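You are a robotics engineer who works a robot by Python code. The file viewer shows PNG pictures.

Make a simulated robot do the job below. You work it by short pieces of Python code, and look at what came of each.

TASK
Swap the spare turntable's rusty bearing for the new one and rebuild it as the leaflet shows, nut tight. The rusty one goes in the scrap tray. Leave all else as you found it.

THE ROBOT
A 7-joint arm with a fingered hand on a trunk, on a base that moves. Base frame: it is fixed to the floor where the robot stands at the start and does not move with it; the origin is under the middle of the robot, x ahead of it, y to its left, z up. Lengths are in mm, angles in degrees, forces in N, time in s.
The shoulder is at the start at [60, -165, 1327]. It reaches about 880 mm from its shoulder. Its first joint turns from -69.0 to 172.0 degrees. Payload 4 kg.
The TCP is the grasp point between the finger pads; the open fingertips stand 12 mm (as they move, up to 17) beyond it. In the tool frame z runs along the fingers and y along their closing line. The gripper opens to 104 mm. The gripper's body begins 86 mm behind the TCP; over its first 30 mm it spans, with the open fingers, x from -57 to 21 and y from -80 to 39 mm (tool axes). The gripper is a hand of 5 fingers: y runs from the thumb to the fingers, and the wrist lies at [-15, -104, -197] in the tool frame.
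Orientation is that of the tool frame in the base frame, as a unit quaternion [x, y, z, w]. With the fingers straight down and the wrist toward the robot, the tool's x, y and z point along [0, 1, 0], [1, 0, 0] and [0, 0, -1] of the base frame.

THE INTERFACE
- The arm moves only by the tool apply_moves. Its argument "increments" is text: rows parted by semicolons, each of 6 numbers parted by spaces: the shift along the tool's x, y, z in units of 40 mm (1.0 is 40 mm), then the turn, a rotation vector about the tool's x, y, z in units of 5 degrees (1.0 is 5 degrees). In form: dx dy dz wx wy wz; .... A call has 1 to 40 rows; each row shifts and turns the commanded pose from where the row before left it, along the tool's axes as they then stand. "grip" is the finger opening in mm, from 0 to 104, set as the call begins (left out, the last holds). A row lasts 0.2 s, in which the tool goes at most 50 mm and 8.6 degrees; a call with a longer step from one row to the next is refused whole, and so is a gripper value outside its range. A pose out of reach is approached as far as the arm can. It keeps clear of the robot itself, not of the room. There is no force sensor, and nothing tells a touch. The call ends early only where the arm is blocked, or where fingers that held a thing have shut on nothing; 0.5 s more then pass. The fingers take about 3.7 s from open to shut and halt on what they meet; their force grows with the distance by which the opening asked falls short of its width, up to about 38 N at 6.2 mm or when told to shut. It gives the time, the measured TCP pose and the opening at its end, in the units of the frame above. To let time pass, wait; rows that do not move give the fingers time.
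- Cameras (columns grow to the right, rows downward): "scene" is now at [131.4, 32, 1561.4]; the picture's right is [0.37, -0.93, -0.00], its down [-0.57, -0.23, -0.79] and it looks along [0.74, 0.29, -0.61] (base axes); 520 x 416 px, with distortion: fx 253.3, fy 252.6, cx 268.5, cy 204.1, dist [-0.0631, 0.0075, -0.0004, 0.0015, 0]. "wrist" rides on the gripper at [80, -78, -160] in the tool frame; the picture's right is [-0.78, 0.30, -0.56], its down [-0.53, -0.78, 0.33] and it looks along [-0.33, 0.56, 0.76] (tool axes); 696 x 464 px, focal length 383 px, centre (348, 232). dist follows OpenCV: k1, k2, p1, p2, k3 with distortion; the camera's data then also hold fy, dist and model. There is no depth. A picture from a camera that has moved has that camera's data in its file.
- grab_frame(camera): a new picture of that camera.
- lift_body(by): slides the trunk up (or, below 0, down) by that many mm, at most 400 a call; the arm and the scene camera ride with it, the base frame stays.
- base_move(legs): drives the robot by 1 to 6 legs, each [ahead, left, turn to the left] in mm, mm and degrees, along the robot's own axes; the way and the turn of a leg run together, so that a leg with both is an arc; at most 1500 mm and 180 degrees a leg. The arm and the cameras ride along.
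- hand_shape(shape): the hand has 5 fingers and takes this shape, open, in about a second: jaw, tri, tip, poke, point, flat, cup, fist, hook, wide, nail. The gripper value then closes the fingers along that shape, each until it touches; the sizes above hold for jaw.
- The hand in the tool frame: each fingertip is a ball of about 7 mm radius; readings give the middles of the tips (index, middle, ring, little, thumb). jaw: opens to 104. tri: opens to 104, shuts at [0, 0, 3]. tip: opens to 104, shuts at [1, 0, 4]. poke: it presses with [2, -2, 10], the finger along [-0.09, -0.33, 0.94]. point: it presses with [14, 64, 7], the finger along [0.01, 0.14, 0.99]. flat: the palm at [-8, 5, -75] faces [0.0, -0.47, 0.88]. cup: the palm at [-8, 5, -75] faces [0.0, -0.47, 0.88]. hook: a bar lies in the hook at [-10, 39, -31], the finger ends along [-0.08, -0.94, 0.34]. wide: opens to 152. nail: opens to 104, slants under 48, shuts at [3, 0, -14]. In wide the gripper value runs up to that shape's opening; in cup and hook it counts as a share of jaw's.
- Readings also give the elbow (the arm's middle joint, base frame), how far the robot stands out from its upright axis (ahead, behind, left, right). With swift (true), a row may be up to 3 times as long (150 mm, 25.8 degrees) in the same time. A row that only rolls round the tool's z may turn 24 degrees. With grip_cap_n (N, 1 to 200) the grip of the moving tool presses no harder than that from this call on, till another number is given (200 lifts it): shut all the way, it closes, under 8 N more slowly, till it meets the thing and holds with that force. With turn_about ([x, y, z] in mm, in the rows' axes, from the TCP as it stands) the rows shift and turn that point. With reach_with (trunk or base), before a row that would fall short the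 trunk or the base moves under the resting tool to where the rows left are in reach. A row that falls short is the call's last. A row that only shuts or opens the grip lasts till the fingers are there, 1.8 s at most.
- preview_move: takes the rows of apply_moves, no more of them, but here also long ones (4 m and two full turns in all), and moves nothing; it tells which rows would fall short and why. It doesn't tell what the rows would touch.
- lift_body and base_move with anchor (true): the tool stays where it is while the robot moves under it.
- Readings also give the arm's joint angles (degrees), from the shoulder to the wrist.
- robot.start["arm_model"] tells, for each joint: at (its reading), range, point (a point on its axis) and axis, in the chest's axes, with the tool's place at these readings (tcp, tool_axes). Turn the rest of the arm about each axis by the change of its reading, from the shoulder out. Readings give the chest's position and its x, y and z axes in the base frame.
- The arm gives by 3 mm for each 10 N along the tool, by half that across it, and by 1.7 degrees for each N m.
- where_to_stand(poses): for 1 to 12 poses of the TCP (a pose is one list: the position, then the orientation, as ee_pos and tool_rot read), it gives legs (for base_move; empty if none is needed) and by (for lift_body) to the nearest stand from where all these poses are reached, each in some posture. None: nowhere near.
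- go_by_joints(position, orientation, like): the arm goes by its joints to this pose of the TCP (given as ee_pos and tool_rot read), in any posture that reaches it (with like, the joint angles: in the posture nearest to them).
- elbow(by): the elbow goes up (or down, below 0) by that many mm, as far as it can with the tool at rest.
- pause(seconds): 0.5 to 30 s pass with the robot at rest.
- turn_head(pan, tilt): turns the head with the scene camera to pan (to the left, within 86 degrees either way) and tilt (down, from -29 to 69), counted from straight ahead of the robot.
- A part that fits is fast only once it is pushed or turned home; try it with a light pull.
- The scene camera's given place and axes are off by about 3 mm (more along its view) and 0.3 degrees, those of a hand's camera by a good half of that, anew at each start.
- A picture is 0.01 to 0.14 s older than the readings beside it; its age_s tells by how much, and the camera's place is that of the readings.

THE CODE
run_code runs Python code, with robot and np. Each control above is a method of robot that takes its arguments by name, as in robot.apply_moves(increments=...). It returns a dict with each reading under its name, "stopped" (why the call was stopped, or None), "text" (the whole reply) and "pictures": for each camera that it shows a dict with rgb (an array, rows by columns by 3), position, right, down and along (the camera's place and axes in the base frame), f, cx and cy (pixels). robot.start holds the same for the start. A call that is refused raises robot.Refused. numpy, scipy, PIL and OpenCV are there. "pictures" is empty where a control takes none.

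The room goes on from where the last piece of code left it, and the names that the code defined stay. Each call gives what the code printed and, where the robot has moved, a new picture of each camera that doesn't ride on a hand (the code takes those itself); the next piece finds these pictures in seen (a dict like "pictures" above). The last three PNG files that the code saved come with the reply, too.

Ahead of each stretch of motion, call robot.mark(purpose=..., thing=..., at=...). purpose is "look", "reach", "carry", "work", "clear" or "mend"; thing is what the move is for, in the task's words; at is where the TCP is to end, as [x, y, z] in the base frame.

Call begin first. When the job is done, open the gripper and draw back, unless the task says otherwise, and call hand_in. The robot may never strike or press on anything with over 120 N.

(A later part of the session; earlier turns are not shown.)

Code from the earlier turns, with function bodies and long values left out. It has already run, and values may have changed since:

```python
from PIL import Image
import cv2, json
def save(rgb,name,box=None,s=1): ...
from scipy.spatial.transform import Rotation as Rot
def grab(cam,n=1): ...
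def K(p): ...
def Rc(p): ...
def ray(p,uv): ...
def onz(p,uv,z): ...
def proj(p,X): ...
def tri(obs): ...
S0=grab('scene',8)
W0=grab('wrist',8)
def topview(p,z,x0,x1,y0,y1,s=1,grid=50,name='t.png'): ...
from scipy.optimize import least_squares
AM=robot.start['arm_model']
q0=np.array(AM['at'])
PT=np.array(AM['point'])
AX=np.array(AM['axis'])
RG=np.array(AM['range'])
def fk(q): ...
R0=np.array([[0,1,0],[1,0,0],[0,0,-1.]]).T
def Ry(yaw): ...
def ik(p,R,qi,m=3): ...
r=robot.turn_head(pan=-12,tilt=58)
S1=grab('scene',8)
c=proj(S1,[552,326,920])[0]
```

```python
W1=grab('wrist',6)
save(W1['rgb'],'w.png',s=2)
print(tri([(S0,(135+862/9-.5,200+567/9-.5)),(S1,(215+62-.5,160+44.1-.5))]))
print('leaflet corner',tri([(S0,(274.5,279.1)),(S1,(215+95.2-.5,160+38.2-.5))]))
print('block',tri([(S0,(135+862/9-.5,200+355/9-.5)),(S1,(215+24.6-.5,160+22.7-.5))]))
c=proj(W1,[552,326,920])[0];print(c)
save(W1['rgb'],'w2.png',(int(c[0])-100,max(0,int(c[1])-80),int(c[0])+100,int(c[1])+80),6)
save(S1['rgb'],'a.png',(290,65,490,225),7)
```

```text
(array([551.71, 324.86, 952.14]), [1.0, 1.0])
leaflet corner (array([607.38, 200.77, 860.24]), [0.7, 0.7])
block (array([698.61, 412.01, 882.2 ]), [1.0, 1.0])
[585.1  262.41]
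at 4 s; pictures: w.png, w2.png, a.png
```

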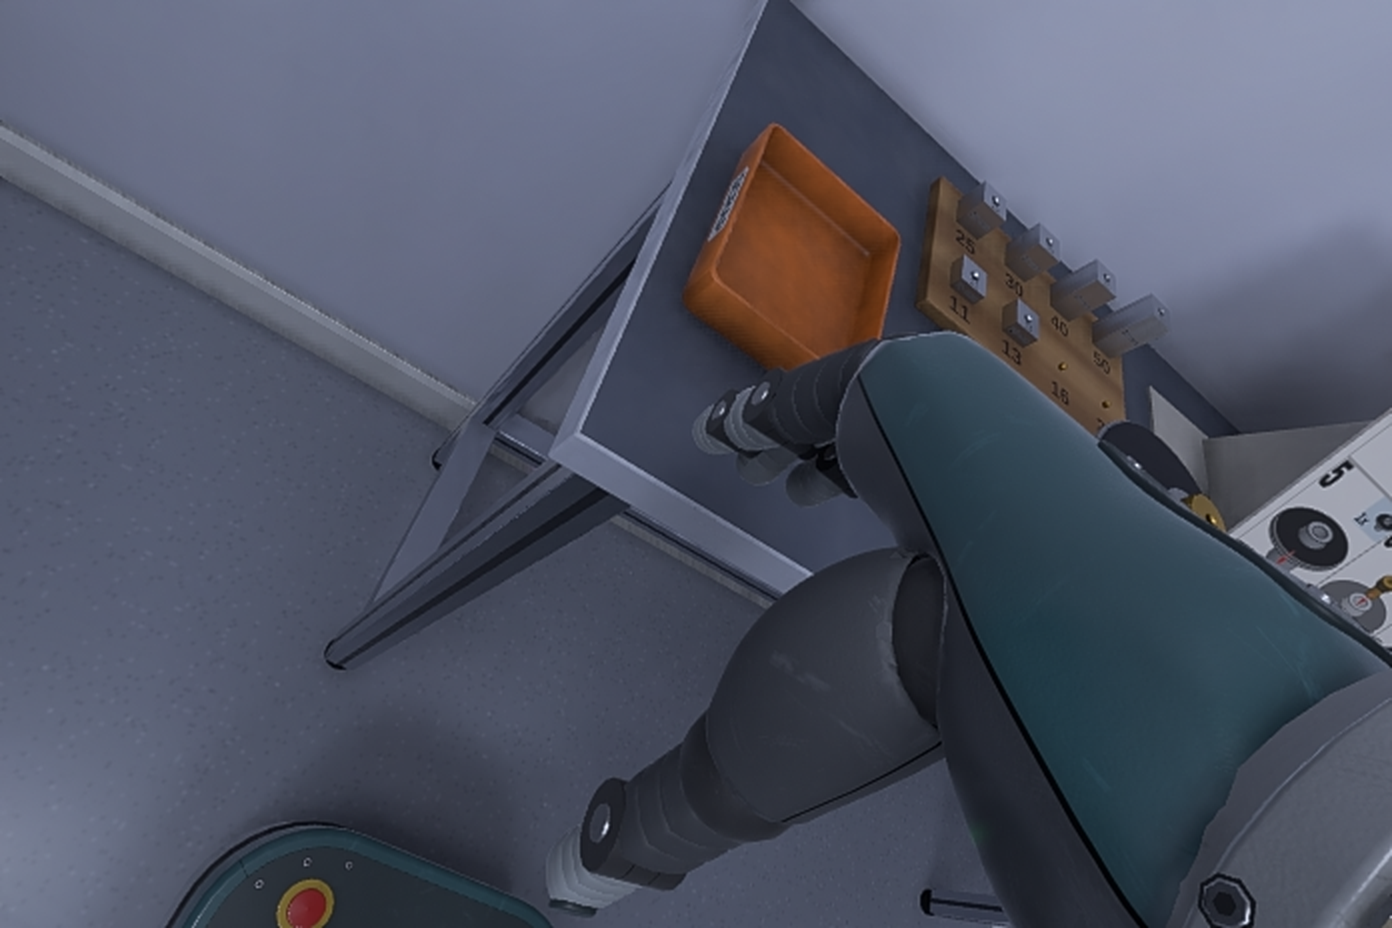

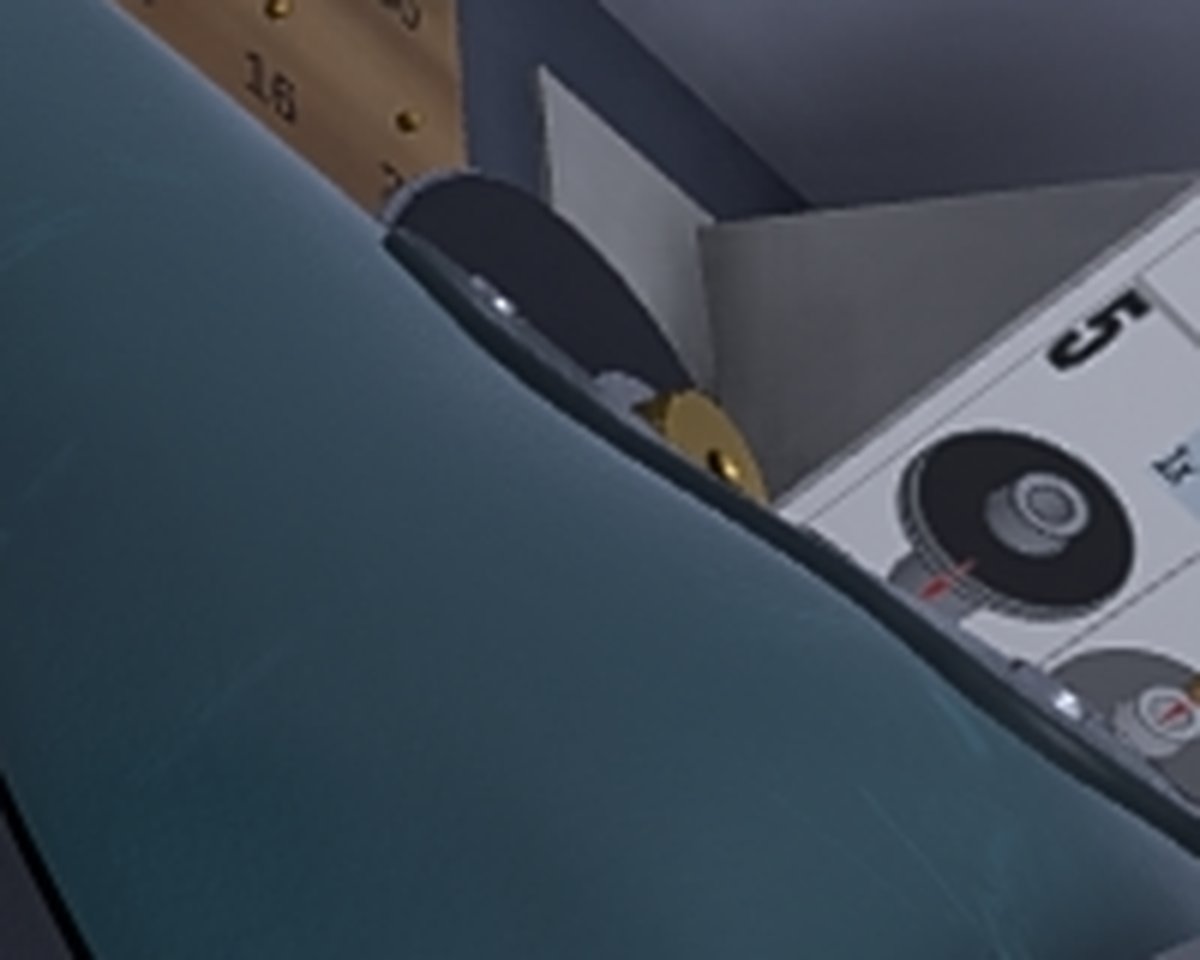

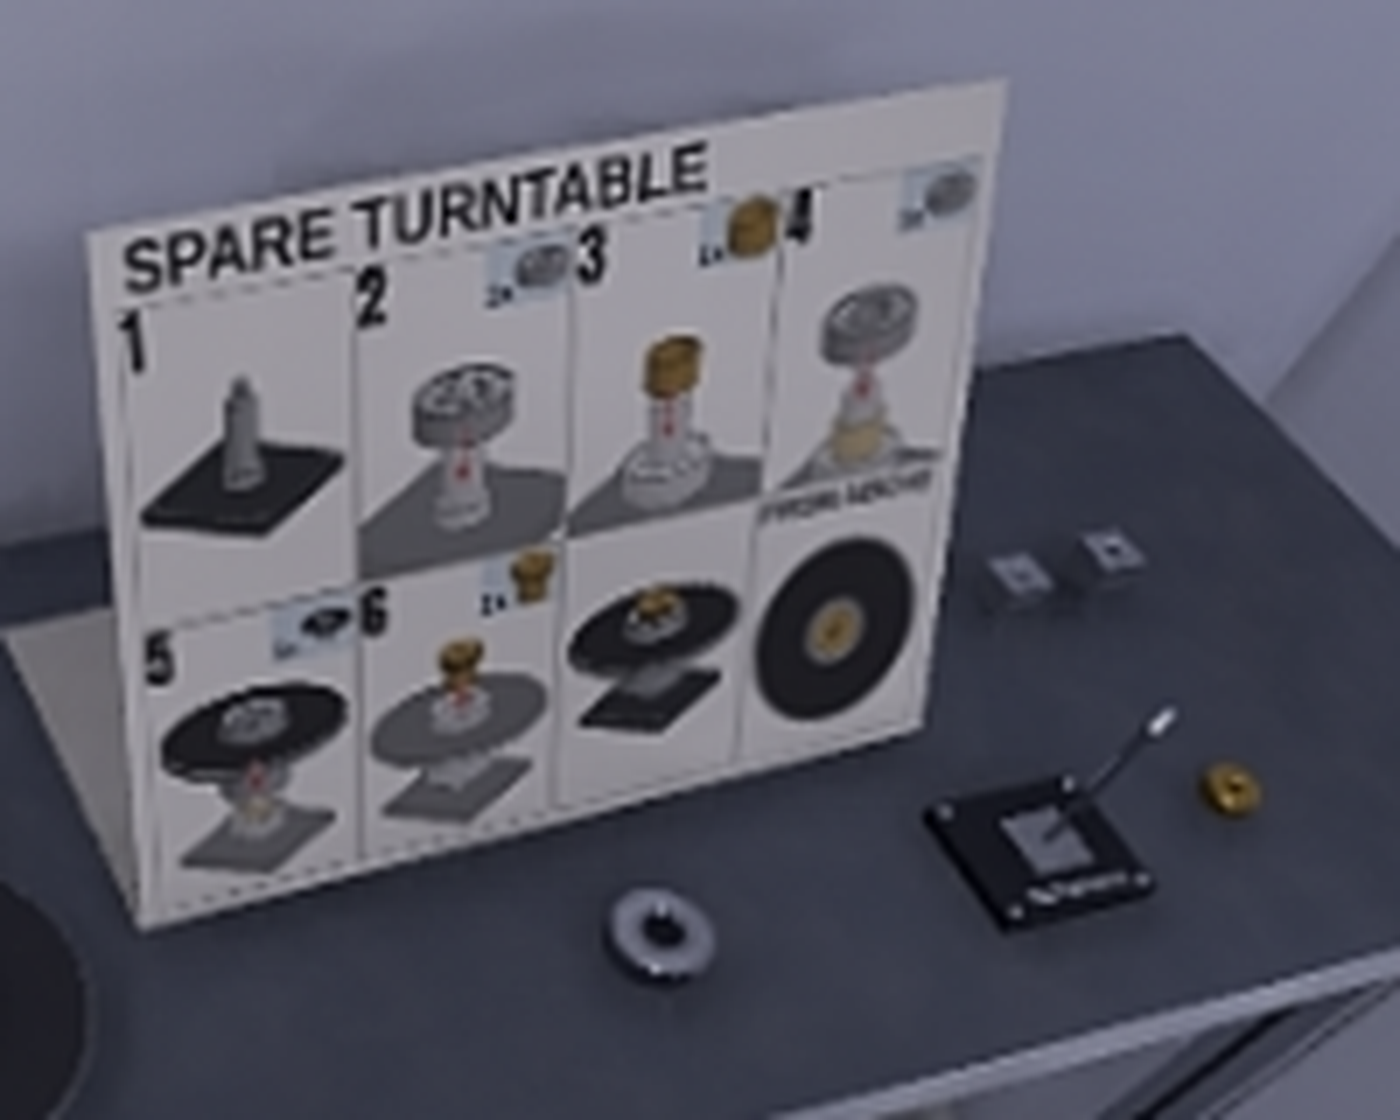

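```python
print(tri([(S0,(135+862/9-.5,200+567/9-.5)),(S1,(215+62-.5,160+44.1-.5)),(W1,(604.8,258.7))]))
print('leaflet top',tri([(S0,(265+197/8-.5,180+72/8-.5)),(S1,(290+88/7-.5,65+232/7-.5))]))
print('new bearing',tri([(S0,(320+205/9-.5,280+330/9-.5)),(S1,(290+662/7-.5,65+928/7-.5))]))
last=r
CP=np.array([316.1,645.0,965.9]);CR=Rot.from_quat(r['tool_rot']).as_matrix()
LOG=[]
def mkrows(poses,p,R):
    rows=[]
    for p2,R2 in poses:
        d=R.T@(p2-p)/40;w=np.degrees(Rot.from_matrix(R.T@R2).as_rotvec())/5
        rows.append(' '.join('%.5f'%v for v in np.r_[d,w]));p,R=p2,R2
    return rows
def yawof(R): 
    M=R@R0.T; y=np.degrees(np.arctan2(M[1,0]-M[0,1],M[0,0]+M[1,1])); return y+360 if y<-110 else y
def path(wps,v=40,w=8,blend=25,ease=True):
    # wps: list of (pos,R or yaw); corners rounded; orientation spread along the legs
    P=[CP]+[np.array(a,float) for a,b in wps];Rs=[CR]
    for a,b in wps: Rs.append(Rs[-1] if b is None else (Ry(b) if np.isscalar(b) else b))
    pts=[];rots=[]
    for i in range(len(P)-1):
        rv=Rot.from_matrix(Rs[i].T@Rs[i+1]).as_rotvec()
        n=int(max(np.linalg.norm(P[i+1]-P[i]),np.degrees(np.linalg.norm(rv))*v/w,2))+1
        for t in np.arange(n)/n:
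            pts.append(P[i]+(P[i+1]-P[i])*t);rots.append(Rs[i]@Rot.from_rotvec(rv*t).as_matrix())
    pts.append(P[-1]);rots.append(Rs[-1]);pts=np.array(pts);N=len(pts)
    sm=np.array([pts[i-min(blend,i,N-1-i):i+min(blend,i,N-1-i)+1].mean(0) for i in range(N)])
    n=max(1,int(np.ceil((N-1)/v)))
    wt=np.ones(n) if (not ease or n<2) else np.r_[.5,np.ones(n-1),.5]
    s=np.cumsum(wt)/wt.sum()*(N-1);out=[]
    for x in s:
        i=min(int(x),N-2);t=x-i
        out.append((sm[i]+(sm[i+1]-sm[i])*t, rots[i]@Rot.from_rotvec(Rot.from_matrix(rots[i].T@rots[i+1]).as_rotvec()*t).as_matrix()))
    return out
def show(r):
    Rm=Rot.from_quat(r['tool_rot']).as_matrix()
    print('t',r['time_s'],'pos',r['ee_pos'],'yaw %.1f'%yawof(Rm),'dev',np.array(r['ee_pos'])-CP,np.degrees(Rot.from_matrix(Rm@CR.T).as_rotvec()),'open',r['opening'],'q',r['joint angles'],'STOP:' if r['stopped'] else '',r['stopped'] or '')
def run(poses,**kw):
    global CP,CR,last
    r=robot.apply_moves(increments='; '.join(mkrows(poses,CP,CR)),**kw)
    CP,CR=poses[-1];last=r;show(r);LOG.append((CP.copy(),CR.copy(),{k:v for k,v in r.items() if k!='pictures'}))
    if r['stopped']:
        print(r['text']); raise RuntimeError('stopped')
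    return r
def go(wps,v=40,w=8,blend=25,ease=True,**kw): return run(path(wps,v,w,blend,ease),**kw)
def grip(g,n=1,**kw):
    r=run([(CP,CR)]*n,grip=g,**kw);print('tips',r['fingertips']);return r
def prev(wps):
    ps=[(np.array(a,float),Ry(b)) for a,b in wps]
    print(robot.preview_move(increments='; '.join(mkrows(ps,CP,CR)))['text'])
N=np.array([552,325,950.])
prev([((420,560,1030),0),((540,335,1030),-40),(N,-60)]+[(N,y) for y in range(-40,230,20)])
ch=np.array(r['chest position']);q=np.array(r['joint angles'])
for p_,R_ in path([((420,560,1030),0),((540,335,1030),-40),(N,-60)]): q,e=ik(p_-ch,R_,q,0)
for y in range(-60,230,20):
    q,e=ik(N-ch,Ry(y),q);print(y,q.round(0),round(e,1),fk(q)[2][3]+ch)
```

```text
(array([553.97, 325.22, 944.76]), [2.8, 3.3, 4.4])
leaflet top (array([ 756.22,  212.95, 1123.22]), [0.6, 0.6])
new bearing (array([552.18, -27.65, 871.75]), [1.5, 1.5])
every row is in reach
fingertips at the last pose, as now bent (base frame): [[511.0, 283.0, 948.0], [499.0, 295.0, 947.0], [488.0, 308.0, 951.0], [480.0, 321.0, 970.0], [597.0, 363.0, 949.0]]
-60 [  10.   -7.  -19.  110.  -42. -108.   61.] 0.0 [217.21 319.84 997.71]
-40 [   7.   -1.  -20.  116.  -30. -101.   48.] 0.1 [199.83 283.3  990.93]
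-20 [  5.   6. -18. 120. -15. -93.  35.] 0.1 [189.34 242.09 990.38]
0 [  5.  14. -16. 122.   2. -87.  21.] 0.3 [187.51 197.48 997.09]
20 [  6.  21. -15. 120.  21. -82.   6.] 0.0 [ 195.28  153.82 1011.3 ]
40 [ 10.  28. -16. 116.  40. -78. -12.] 0.0 [ 212.05  118.12 1030.58]
60 [ 15.  32. -19. 109.  57. -79. -31.] 0.0 [ 236.57   96.82 1049.88]
80 [ 22.  33. -23. 102.  69. -84. -50.] 0.0 [ 266.46   91.28 1065.77]
100 [ 29.  32. -28.  94.  77. -92. -68.] 0.0 [ 298.84   97.02 1079.76]
120 [  36.   30.  -34.   86.   81. -101.  -85.] 0.2 [ 330.38  109.54 1093.73]
140 [  42.   28.  -40.   80.   82. -110. -101.] 0.1 [ 358.02  125.54 1107.59]
160 [  51.   28.  -56.   76.   87. -112. -116.] 0.0 [ 388.33  126.05 1142.05]
180 [  61.   28.  -73.   75.   91. -112. -132.] 0.0 [ 415.02  131.57 1179.17]
200 [  67.   26.  -85.   76.   91. -112. -147.] 0.0 [ 433.17  141.85 1207.24]
220 [  72.   24.  -93.   81.   87. -112. -161.] 0.0 [ 443.12  149.55 1225.23]
at 4 s; pictures: scene
```

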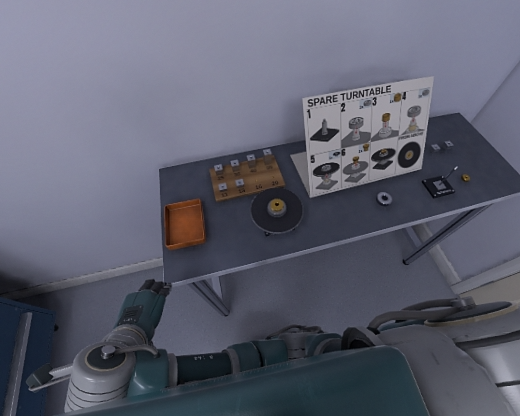

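```python
robot.mark(purpose='reach',thing='nut of the spare turntable',at=[552,325,945])
r=robot.hand_shape(shape='tri');print(r['fingertips'])
A=N-Ry(-40)@np.array([15,75,75]);print(A)
r=go([((400,500,1035),-20),(A,-40)],v=45,blend=50,grip=70)
print(r['text'])
def wshot(n=6):
    p=grab('wrist',n);p['ee']=np.array(last['ee_pos']);p['R']=Rot.from_quat(last['tool_rot']).as_matrix();p['CP']=CP.copy();p['CR']=CR.copy();p['tips']=np.array(last['fingertips']);return p
W2=wshot();save(W2['rgb'],'w.png',s=2)
```

```text
[[7.2, 58.9, 2.7], [-9.5, 58.6, 4.7], [-25.1, -7.1, -51.7], [-35.9, -9.1, -55.2], [0.1, -59.2, 1.6]]
[ 484.9   361.72 1025.  ]
t 6.7 pos [371.5, 550.2, 1012.9] yaw -13.1 dev [-113.4   188.48  -12.1 ] [ 0.    0.   26.93] open 69.8 q [-1.8, -11.3, -63.7, 126.3, -48.2, -115.1, 47.0]  
time_s: 6.7
ee_pos: [371.5, 550.2, 1012.9]
tool_rot: [0.783, 0.622, 0.0, 0.0]
opening: 69.8
shape: tri
fingertips: [[8.4, 41.6, 3.8], [-8.1, 41.4, 3.6], [-25.7, -7.7, -55.1], [-35.9, -8.2, -62.2], [-1.5, -41.9, 3.4]]
joint angles: [-1.8, -11.3, -63.7, 126.3, -48.2, -115.1, 47.0]
elbow: [141.1, 359.1, 998.1]
out of reach, approached as far as the arm can: row 4 (row 4: the arm would meet the robot's body; short by 29.0 mm and 3.0 degrees)
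joints allow a turn about the tool's z of: [0.0, -310.0]
trunk travel left (down, up): [-822.0, 88.0]
robot x, y, heading: [85.9, 438.8, -0.1]
stands out: [359.0, 240.0, 240.0, 240.0]
chest position: [82.6, 436.4, 1326.4]
chest axes: [[1.0, -0.0035, -0.0006], [0.0035, 1.0, 0.0002], [0.0006, -0.0002, 1.0]]
head pan, tilt: [-11.9, 57.9]
at 7 s; pictures: scene, w.png
```

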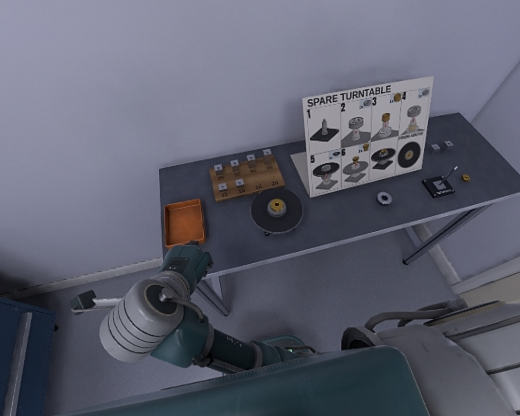

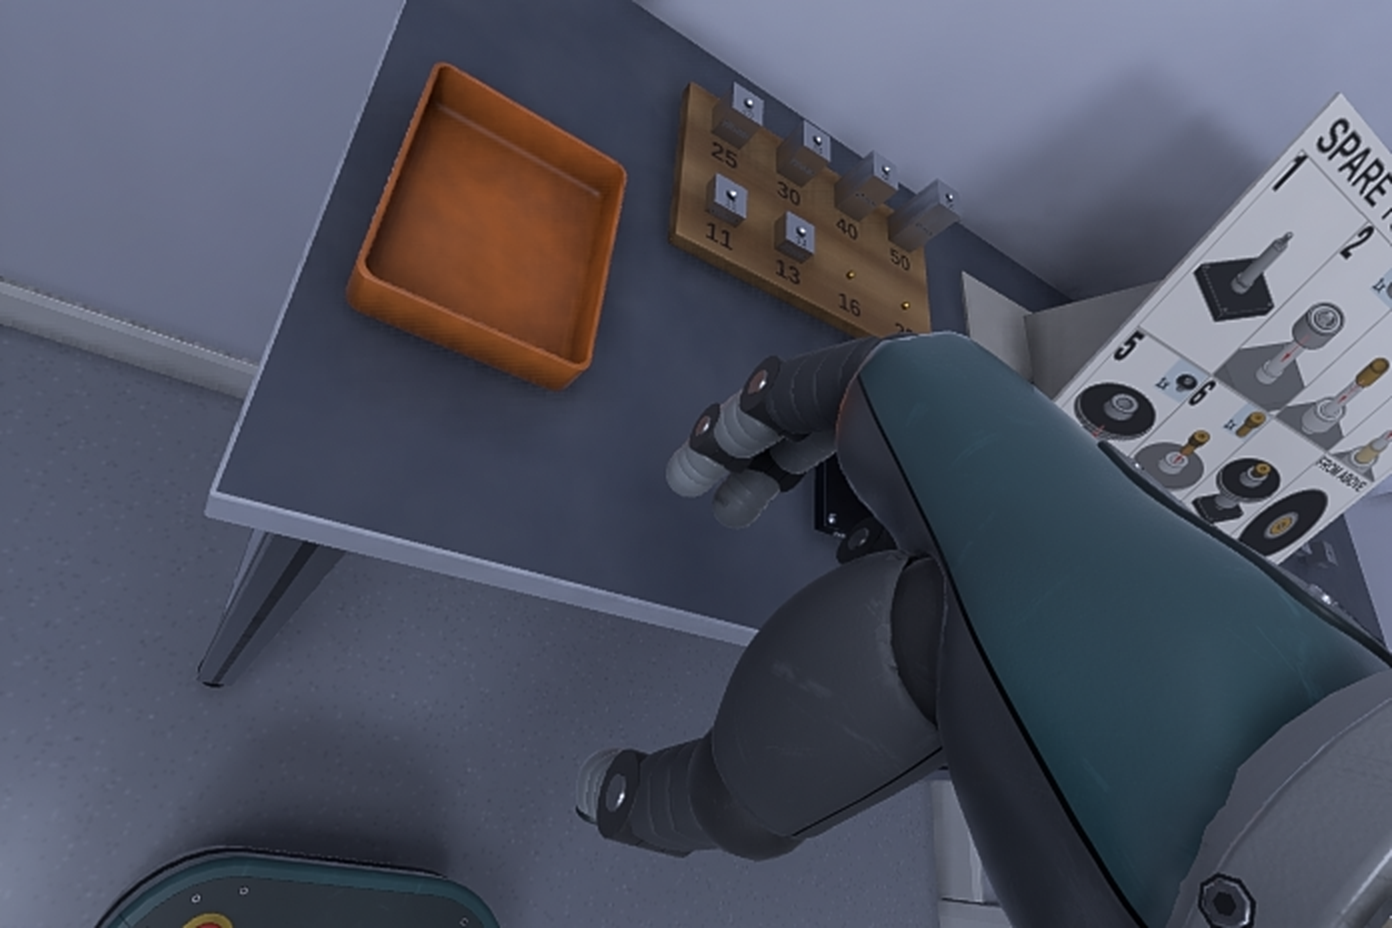

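```python
def sync():
    global CP,CR
    CP=np.array(last['ee_pos'],float);CR=Rot.from_quat(last['tool_rot']).as_matrix()
sync();W2['CP']=CP.copy();W2['CR']=CR.copy()
def pv(poses): return robot.preview_move(increments='; '.join(mkrows(poses,CP,CR)))['text']
def run(poses,**kw):
    global CP,CR,last
    t=pv(poses)
    if 'every row is in reach' not in t: raise RuntimeError('preview: '+t)
    r=robot.apply_moves(increments='; '.join(mkrows(poses,CP,CR)),**kw)
    CP,CR=poses[-1];last=r;show(r);LOG.append((CP.copy(),CR.copy(),{k:v for k,v in r.items() if k!='pictures'}))
    if r['stopped'] or 'out of reach' in r['text']:
        print(r['text']); sync(); raise RuntimeError('stopped')
    return r
for y0 in (0,-20,-40):
    A=N-Ry(y0)@np.array([0,55,70])
    print(y0,A,pv(path([((450,470,1018),-10),(A,y0),(N+[0,0,40],y0),(N-[0,0,5],y0)],v=45,blend=50)+[(N,Ry(y)) for y in range(y0+20,221,20)]))
```

```text
0 [ 497.  325. 1020.] every row is in reach
fingertips at the last pose, as now bent (base frame): [[524.0, 288.0, 945.0], [514.0, 301.0, 945.0], [540.0, 345.0, 1004.0], [534.0, 354.0, 1011.0], [582.0, 349.0, 947.0]]
-20 [ 500.32  343.81 1020.  ] every row is in reach
fingertips at the last pose, as now bent (base frame): [[524.0, 287.0, 946.0], [514.0, 301.0, 946.0], [540.0, 345.0, 1005.0], [534.0, 354.0, 1012.0], [582.0, 349.0, 947.0]]
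-40 [ 509.87  360.35 1020.  ] every row is in reach
fingertips at the last pose, as now bent (base frame): [[524.0, 288.0, 946.0], [514.0, 301.0, 946.0], [540.0, 345.0, 1005.0], [534.0, 354.0, 1012.0], [582.0, 349.0, 947.0]]
at 7 s; pictures: scene
```

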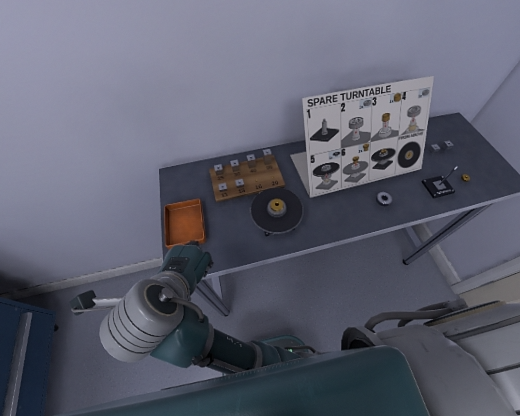

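```python
robot.mark(purpose='reach',thing='nut of the spare turntable',at=[552,325,945])
A=N-Ry(-20)@np.array([5,0,55])
r=go([((460,460,1018),-12),(A,-20)],v=45,blend=50)
W3=wshot();save(W3['rgb'],'w.png',s=2);print(r['text'])
print((W3['position']-W3['ee'])@W3['R'], Rc(W3).T@W3['R'])
```

```text
t 9.5 pos [546.9, 317.3, 1003.9] yaw -20.4 dev [-3.39 -3.   -1.1 ] [-0.07  0.09 -0.36] open 70.5 q [12.9, 13.1, -22.5, 126.2, -8.5, -105.8, 40.0]  
time_s: 9.5
ee_pos: [546.9, 317.3, 1003.9]
tool_rot: [0.821, 0.571, -0.001, 0.0]
opening: 70.5
shape: tri
fingertips: [[8.4, 41.6, 3.8], [-8.0, 42.3, 4.5], [-25.7, -7.7, -55.1], [-35.9, -8.2, -62.2], [-1.4, -43.6, 2.6]]
joint angles: [12.9, 13.1, -22.5, 126.2, -8.5, -105.8, 40.0]
elbow: [231.6, 203.4, 1006.4]
joints allow a turn about the tool's z of: [40.0, -260.0]
trunk travel left (down, up): [-822.0, 88.0]
robot x, y, heading: [85.9, 438.8, -0.1]
stands out: [535.0, 240.0, 240.0, 303.0]
chest position: [84.4, 435.7, 1326.6]
chest axes: [[1.0, -0.0035, -0.0017], [0.0035, 1.0, 0.0017], [0.0017, -0.0017, 1.0]]
head pan, tilt: [-11.9, 57.9]
[  80.61  -76.28 -161.75] [[-0.78  0.3  -0.56]
 [-0.53 -0.78  0.33]
 [-0.33  0.55  0.76]]
at 10 s; pictures: scene, w.png
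```

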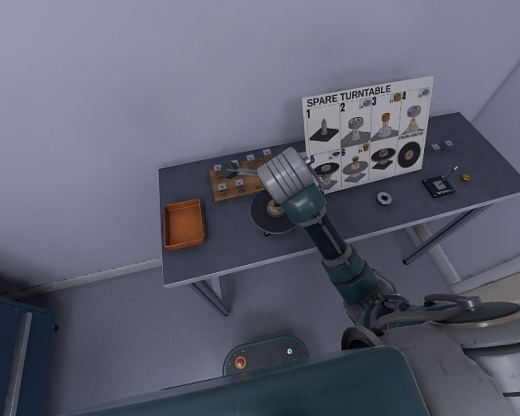

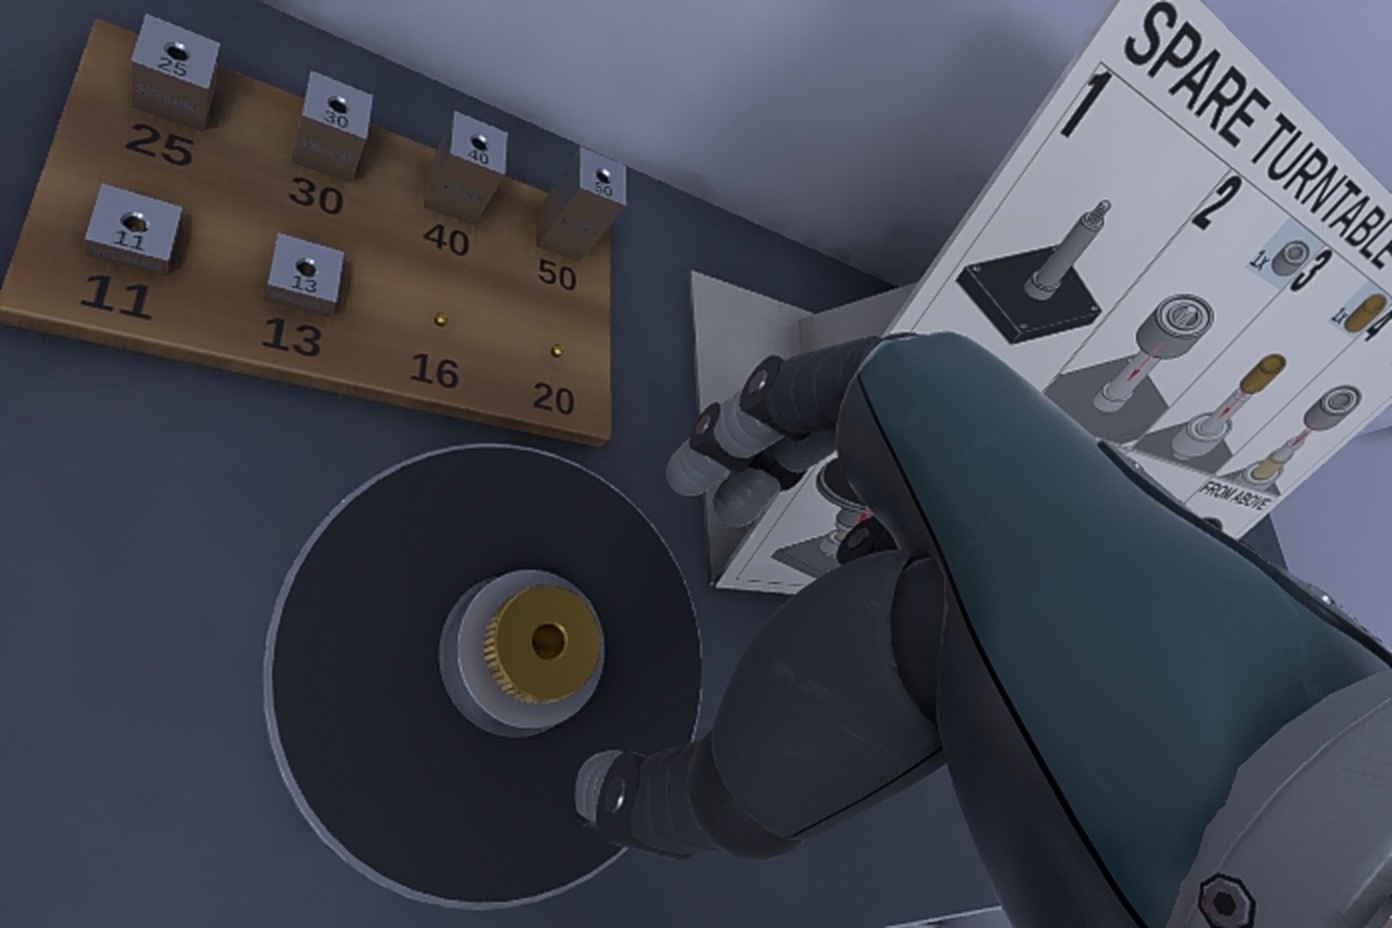

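```python
from scipy.ndimage import map_coordinates,gaussian_filter
for W in (W0,W1,W2,W3): W['cx']=347.5;W['cy']=231.5
def wshot(n=6):
    p=grab('wrist',n);p['cx']=347.5;p['cy']=231.5;p['ee']=np.array(last['ee_pos']);p['R']=Rot.from_quat(last['tool_rot']).as_matrix();p['CP']=CP.copy();p['CR']=CR.copy();p['tips']=np.array(last['fingertips']);return p
W0['ee']=np.array(robot.start['ee_pos']);W0['R']=Rot.from_quat(robot.start['tool_rot']).as_matrix()
W1['ee']=np.array([315.9,645.7,965.6]);W1['R']=Rot.from_quat([0.708, 0.706, -0.001, -0.001]).as_matrix()
for W in (W0,W1,W2,W3): print((W['position']-W['ee'])@W['R'], np.degrees(Rot.from_matrix(W['R'].T@Rc(W)).as_rotvec()))
print(last['tool_rot'],last['ee_pos'])
print(tri([(S0,(135+862/9-.5,200+567/9-.5)),(S1,(215+62-.5,160+44.1-.5)),(W3,(274,320))]))
print(tri([(W1,(604.8,258.7)),(W3,(274,320))]))
print('pin16',tri([(W1,(531,183)),(W2,(425,137)),(W3,(220,159))]))
print('pin20',tri([(W1,(552.3,201.8)),(W2,(452.4,152.4)),(W3,(278.5,175.2))]))
print('foot',tri([(W1,(485+541/6-.5,182+66/6-.5)),(W2,(480.5,135.3)),(W3,(345.5,134.8))]))
print('leaflet corner',tri([(W0,(386.5,66.5)),(W3,(356.5,293))]))
def circ(c,r,th,Rm=np.eye(3)): return np.array(c)+(np.c_[np.cos(th),np.sin(th),0*th]*r)@Rm.T
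def over(p,cs,name,box=None,s=6,gain=1.5,pts=None):
    if box is None:
        c=proj(p,cs[0][0])[0];box=(int(c[0])-100,int(c[1])-85,int(c[0])+100,int(c[1])+85)
    im=Image.fromarray(np.clip(p['rgb']*float(gain),0,255).astype(np.uint8)).crop(box);im=np.array(im.resize((im.width*s,im.height*s),Image.BICUBIC))
    cols=[(255,0,0),(0,255,0),(0,255,255),(255,0,255),(255,255,0),(255,128,0)]
    for i,cc in enumerate(cs):
        uv=proj(p,circ(cc[0],cc[1],np.linspace(0,2*np.pi,48,endpoint=False),*cc[2:]))
        for u in (uv+.5-box[:2])*s: cv2.circle(im,(int(u[0]),int(u[1])),1,cols[i%6],-1)
    if pts is not None:
        for u in (np.array(pts)+.5-box[:2])*s: cv2.circle(im,(int(u[0]),int(u[1])),1,(255,255,255),-1)
    Image.fromarray(im).save(name);print(name,'box',box,'s',s)
c=onz(W3,(274,320),947);print(c)
over(W3,[(c,16.5),(c-[0,0,10],17),(c-[0,0,20],23),(c-[0,0,36],23)],'a.png')
```

```text
[  79.2  -77.1 -161.6] [-38.65  38.51 143.59]
[  78.98  -77.48 -160.98] [-38.59  38.64 143.69]
[  80.29  -76.44 -161.7 ] [-38.55  38.32 143.73]
[  80.61  -76.28 -161.75] [-38.58  38.37 143.73]
[0.821, 0.571, -0.001, 0.0] [546.9, 317.3, 1003.9]
(array([549.82, 325.98, 951.89]), [1.4, 3.0, 4.1])
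(array([548.66, 325.42, 942.76]), [0.6, 0.6])
pin16 (array([697.76, 355.41, 864.67]), [1.0, 0.4, 0.6])
pin20 (array([702.18, 298.95, 863.3 ]), [0.6, 0.6, 0.3])
foot (array([793.79, 215.15, 852.47]), [0.4, 0.1, 0.4])
leaflet corner (array([603.09, 199.7 , 854.42]), [1.0, 1.0])
[547.39 326.82 947.  ]
a.png box (174, 235, 374, 405) s 6
at 10 s; pictures: a.png
```

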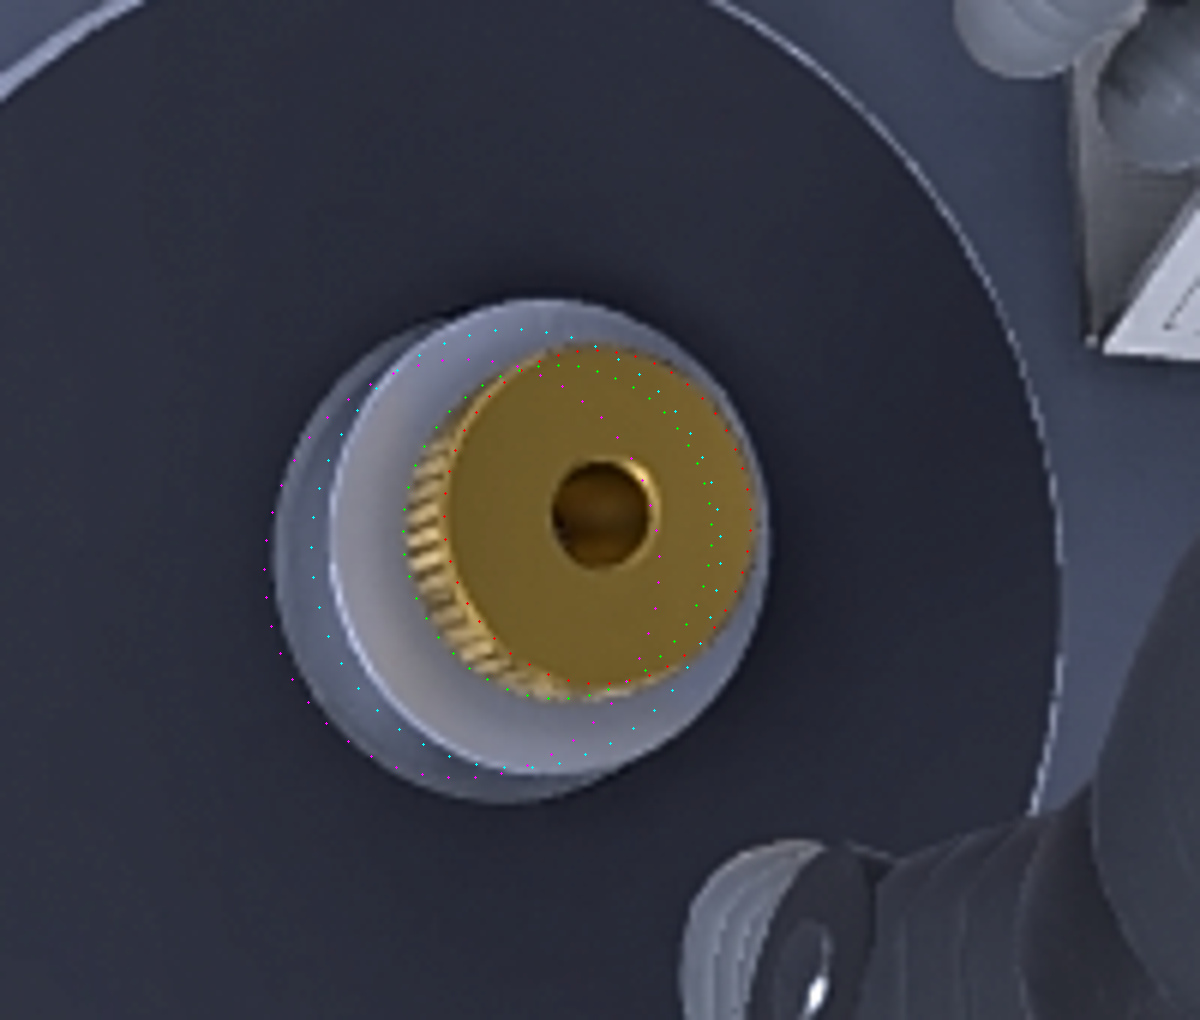

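```python
def edges(p,c,r,th,rng=3,Rm=np.eye(3),sign=0,chan=None,minmag=1.0):
    img=p['rgb'].astype(float)
    if chan is not None: img=(img@np.array(chan,float))[...,None]
    elif sign: img=img.mean(2)[...,None]
    img=gaussian_filter(img,(.6,.6,0))
    uv=proj(p,circ(c,r,th,Rm));t=proj(p,circ(c,r,th+1e-3,Rm))-uv;t/=np.linalg.norm(t,axis=1)[:,None]
    n=np.c_[t[:,1],-t[:,0]];n*=np.sign(((uv-proj(p,c))*n).sum(1))[:,None]
    s=np.arange(-rng,rng+.01,.1);out=[]
    P=uv[:,None]+s[None,:,None]*n[:,None]
    v=np.stack([map_coordinates(img[...,k],[P[...,1],P[...,0]],order=3,mode='nearest') for k in range(img.shape[2])],-1)
    g=np.gradient(v,.1,axis=1);g=sign*g[...,0] if sign else np.linalg.norm(g,axis=2)
    for i in range(len(uv)):
        j=g[i].argmax()
        if 0<j<len(s)-1 and g[i,j]>minmag and 1<P[i,j,0]<img.shape[1]-2 and 1<P[i,j,1]<img.shape[0]-2: out.append(P[i,j])
    return np.array(out)
def backz(p,uv,z):
    k,d=K(p);x=cv2.undistortPoints(np.array(uv,float).reshape(-1,1,2),k,d)[:,0]
    v=np.c_[x,np.ones(len(x))]@Rc(p).T;o=np.array(p['position']);return o+v*((z-o[2])/v[:,2])[:,None]
def arc(p,c,a0=-180,a1=180,n=90):
    # angles counted from the side nearest to the camera
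    d=np.array(p['position'])-c;return np.arctan2(d[1],d[0])+np.radians(np.linspace(a0,a1,n))
def fitc(p,c,r,arcs=[(-180,180)],free='xyr',rngs=(4,2,1.5),**kw):
    v=np.r_[c,r].astype(float);idx=['xyzr'.index(k) for k in free]
    for rng in rngs:
        th=np.concatenate([arc(p,v[:3],a,b,max(8,int((b-a)/3))) for a,b in arcs])
        E=edges(p,v[:3],v[3],th,rng,**kw)
        def f(x):
            u=v.copy();u[idx]=x;X=backz(p,E,u[2]);return np.linalg.norm(X[:,:2]-u[:2],axis=1)-u[3]
        s=least_squares(f,v[idx],loss='soft_l1',f_scale=.15);v[idx]=s.x
    print('fit',v,'n',len(E),'med res %.2f'%np.median(abs(s.fun)));return v[:3],v[3],E
c=onz(W3,(274,320),943)
cn,rn,E1=fitc(W3,c,17,[(90,270)],chan=(1,0,-1),sign=-1)
ch_,rh,E2=fitc(W3,c-[0,0,13],25,[(-150,150)],sign=-1)
cp_,rp,E3=fitc(W3,c-[0,0,28],75,[(-170,60)],sign=1,rngs=(8,4,2))
fitc(W3,c-[0,0,13],25,[(-150,150)],sign=-1,free='zr')
fitc(W3,c-[0,0,28],25,[(-70,70)],sign=-1,free='zr')
fitc(W3,c-[0,0,28],75,[(-170,60)],sign=1,rngs=(8,4,2),free='zr')
fitc(W3,c-[0,0,10],17,[(-85,85)],chan=(1,0,-1),sign=-1,free='zr')
over(W3,[(cn,rn),(ch_,rh),(cp_,rp)],'a.png',box=(120,210,400,464),s=5,pts=np.r_[E1,E2,E3])
over(W0,[(cp_,rp)],'b.png',box=(220,0,420,100),s=6)
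over(W1,[(cn,rn),(ch_,rh),(cp_,rp)],'c.png',box=(520,190,640,290),s=8)
```

```text
fit [548.03 325.22 943.    17.5 ] n 60 med res 0.03
fit [548.52 324.25 930.    25.03] n 99 med res 0.06
fit [548.98 323.32 915.    73.45] n 76 med res 0.07
fit [548.19 325.13 932.11  24.81] n 100 med res 0.07
fit [548.19 325.13 920.5   26.69] n 46 med res 0.06
fit [548.19 325.13 919.59  72.08] n 76 med res 0.06
fit [548.19 325.13 934.39  17.4 ] n 56 med res 0.08
a.png box (120, 210, 400, 464) s 5
b.png box (220, 0, 420, 100) s 6
c.png box (520, 190, 640, 290) s 8
at 10 s; pictures: a.png, b.png, c.png
```

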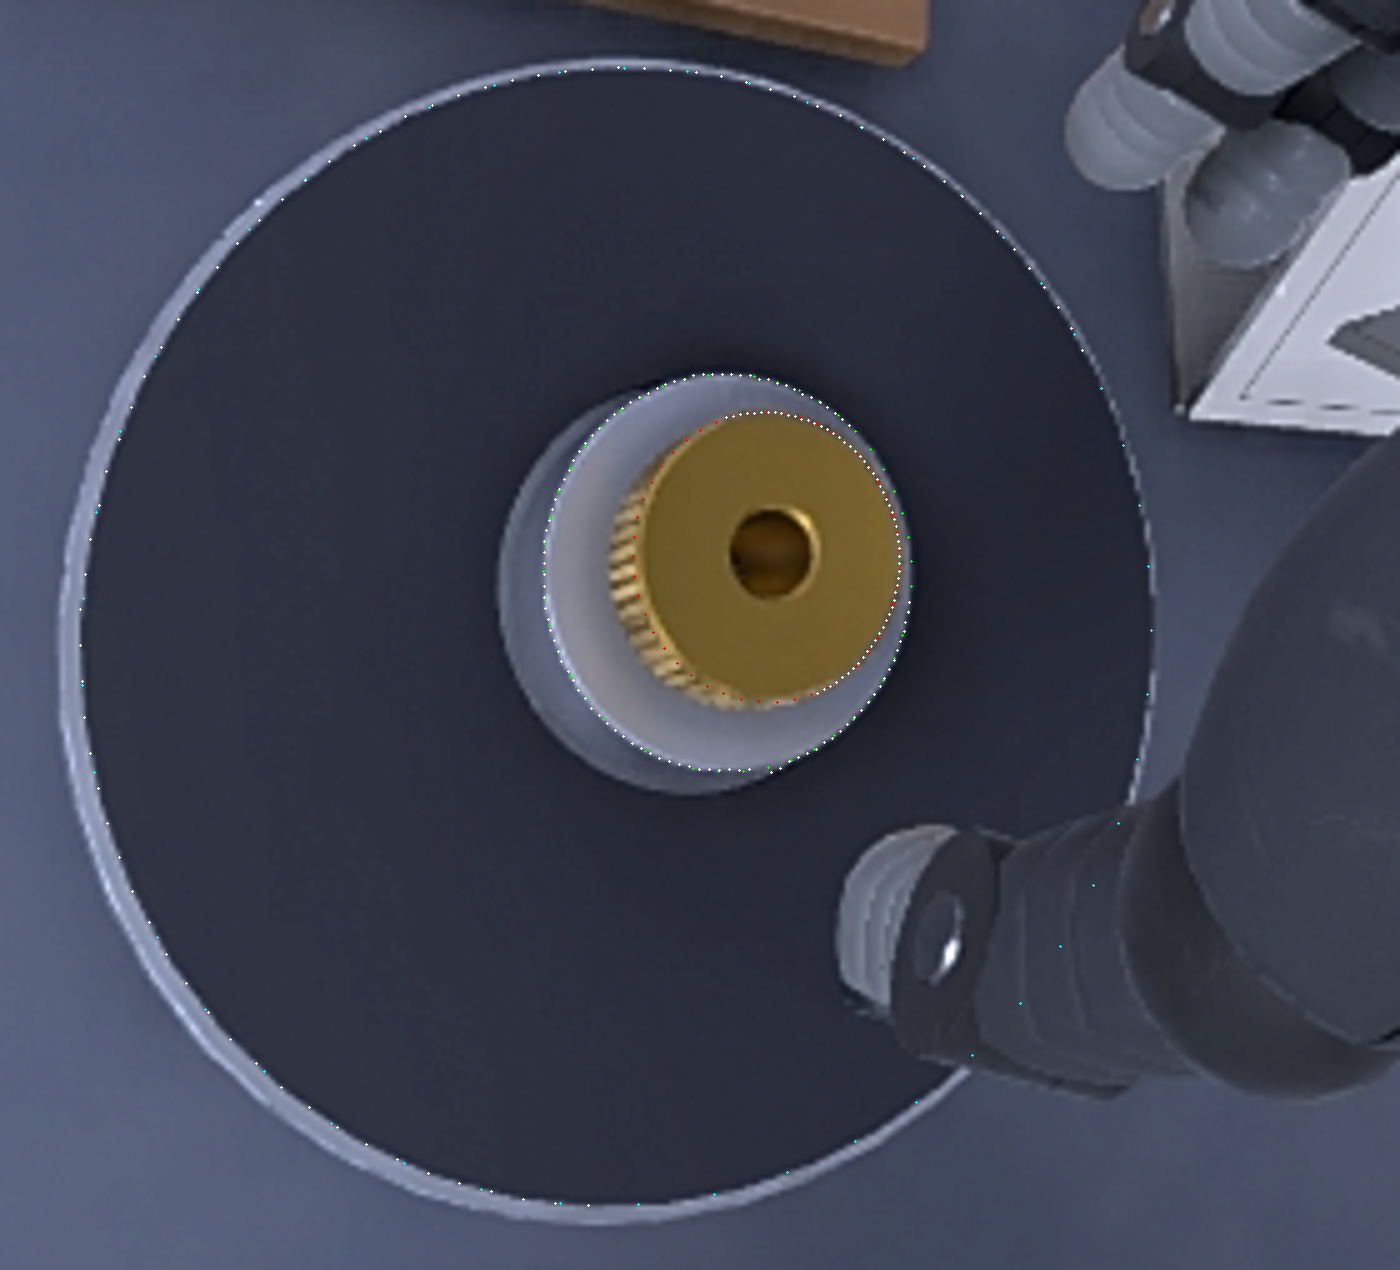

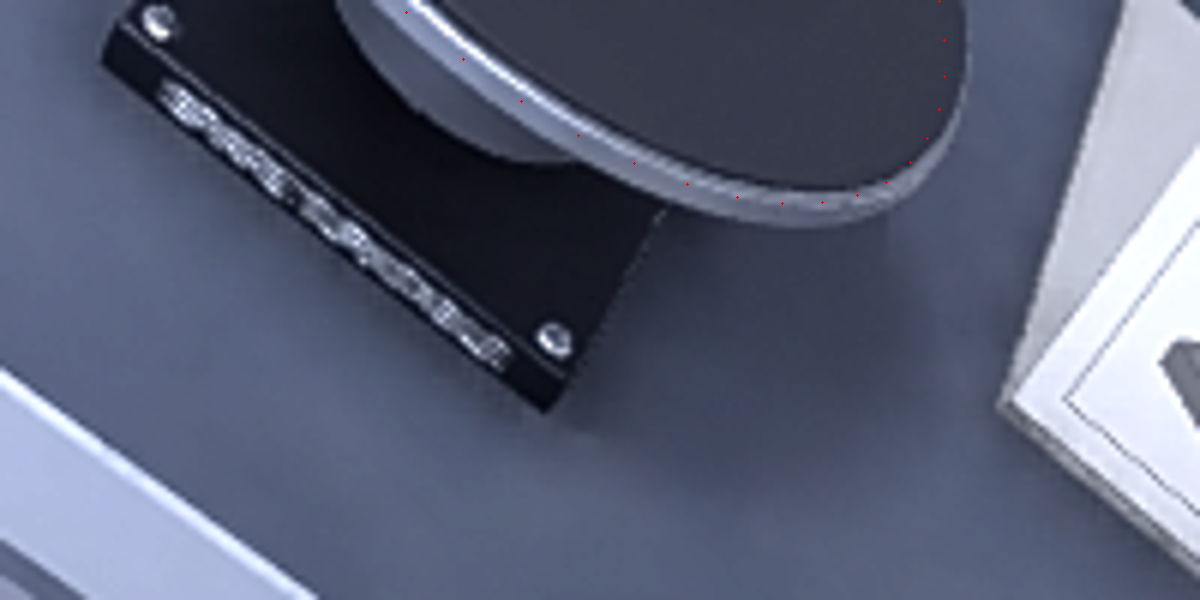

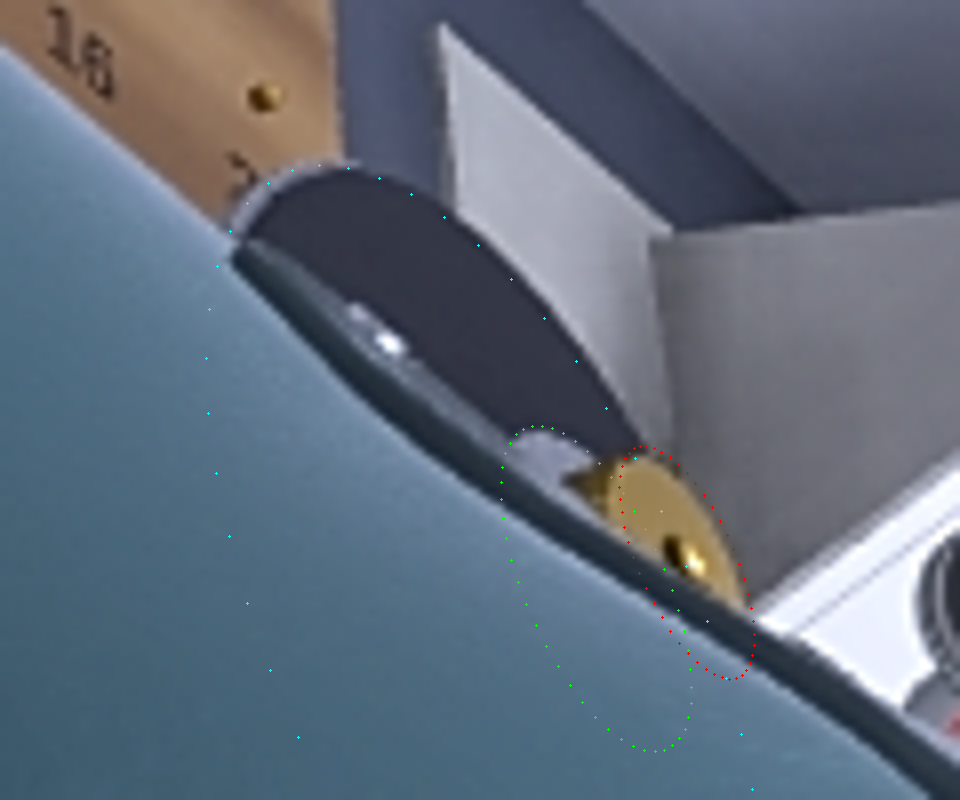

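```python
N=np.array([548.2,325.1,943.])
off=np.array(last['ee_pos'])-CP
r=go([(N+[0,0,18]-off,-35)],v=25,w=6,grip=52)
W4=wshot()
def tipsw(W): return W['ee']+W['tips']@W['R'].T
def overt(W,name,box=(220,210,420,430),s=5,gain=1.6,cs=[]):
    im=Image.fromarray(np.clip(W['rgb']*float(gain),0,255).astype(np.uint8)).crop(box);im=np.array(im.resize((im.width*s,im.height*s),Image.BICUBIC))
    for X in tipsw(W)[[0,1,4]]:
        u=(proj(W,X)[0]+.5-box[:2])*s;rr=7*W['f']/((X-W['position'])@W['along'])*s
        cv2.circle(im,(int(u[0]),int(u[1])),int(rr),(255,0,0),1)
    for cc in cs:
        uv=proj(W,circ(cc[0],cc[1],np.linspace(0,2*np.pi,48,endpoint=False),*cc[2:]))
        for u in (uv+.5-box[:2])*s: cv2.circle(im,(int(u[0]),int(u[1])),1,(0,255,0),-1)
    Image.fromarray(im).save(name)
def mount(W): print('mount',(W['position']-W['ee'])@W['R'], np.degrees(Rot.from_matrix(W['R'].T@Rc(W)).as_rotvec()),'| vs cmd',(W['position']-W['CP'])@W['CR'], np.degrees(Rot.from_matrix(W['CR'].T@Rc(W)).as_rotvec()))
mount(W3);mount(W4);print(r['fingertips'])
for W in (W3,W4):
    cn,rn,E1=fitc(W,N,17.4,[(90,270)],chan=(1,0,-1),sign=-1)
    ch_,rh,E2=fitc(W,N-[0,0,11],24.8,[(-150,150)],sign=-1)
    cp_,rp,E3=fitc(W,N-[0,0,23.4],72,[(-150,60)],sign=1,rngs=(6,4,2))
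overt(W4,'a.png',cs=[(cn,rn),(ch_,rh)])
```

```text
t 10.9 pos [551.4, 324.0, 961.0] yaw -35.2 dev [-0.19 -4.1  -1.1 ] [ 0.3   0.16 -0.23] open 50.0 q [10.2, 8.0, -25.1, 118.7, -20.7, -104.4, 52.1]  
mount [  80.61  -76.28 -161.75] [-38.58  38.37 143.73] | vs cmd [  77.38  -77.74 -160.6 ] [-38.85  38.19 144.02]
mount [  80.64  -78.67 -160.56] [-38.62  38.4  143.7 ] | vs cmd [  77.04  -75.3  -160.1 ] [-38.43  38.02 144.04]
[[7.1, 32.3, 4.4], [-7.9, 33.5, 4.2], [-25.7, -7.7, -55.1], [-35.9, -8.2, -62.2], [0.6, -33.9, 2.2]]
fit [548.03 325.22 943.    17.5 ] n 60 med res 0.03
fit [548.13 325.05 932.    24.82] n 99 med res 0.06
fit [548.14 325.06 919.6   72.11] n 70 med res 0.05
fit [548.43 326.27 943.    17.37] n 60 med res 0.07
fit [548.44 326.37 932.    24.72] n 92 med res 0.06
fit [548.46 326.33 919.6   71.96] n 64 med res 0.05
at 11 s; pictures: scene, a.png
```

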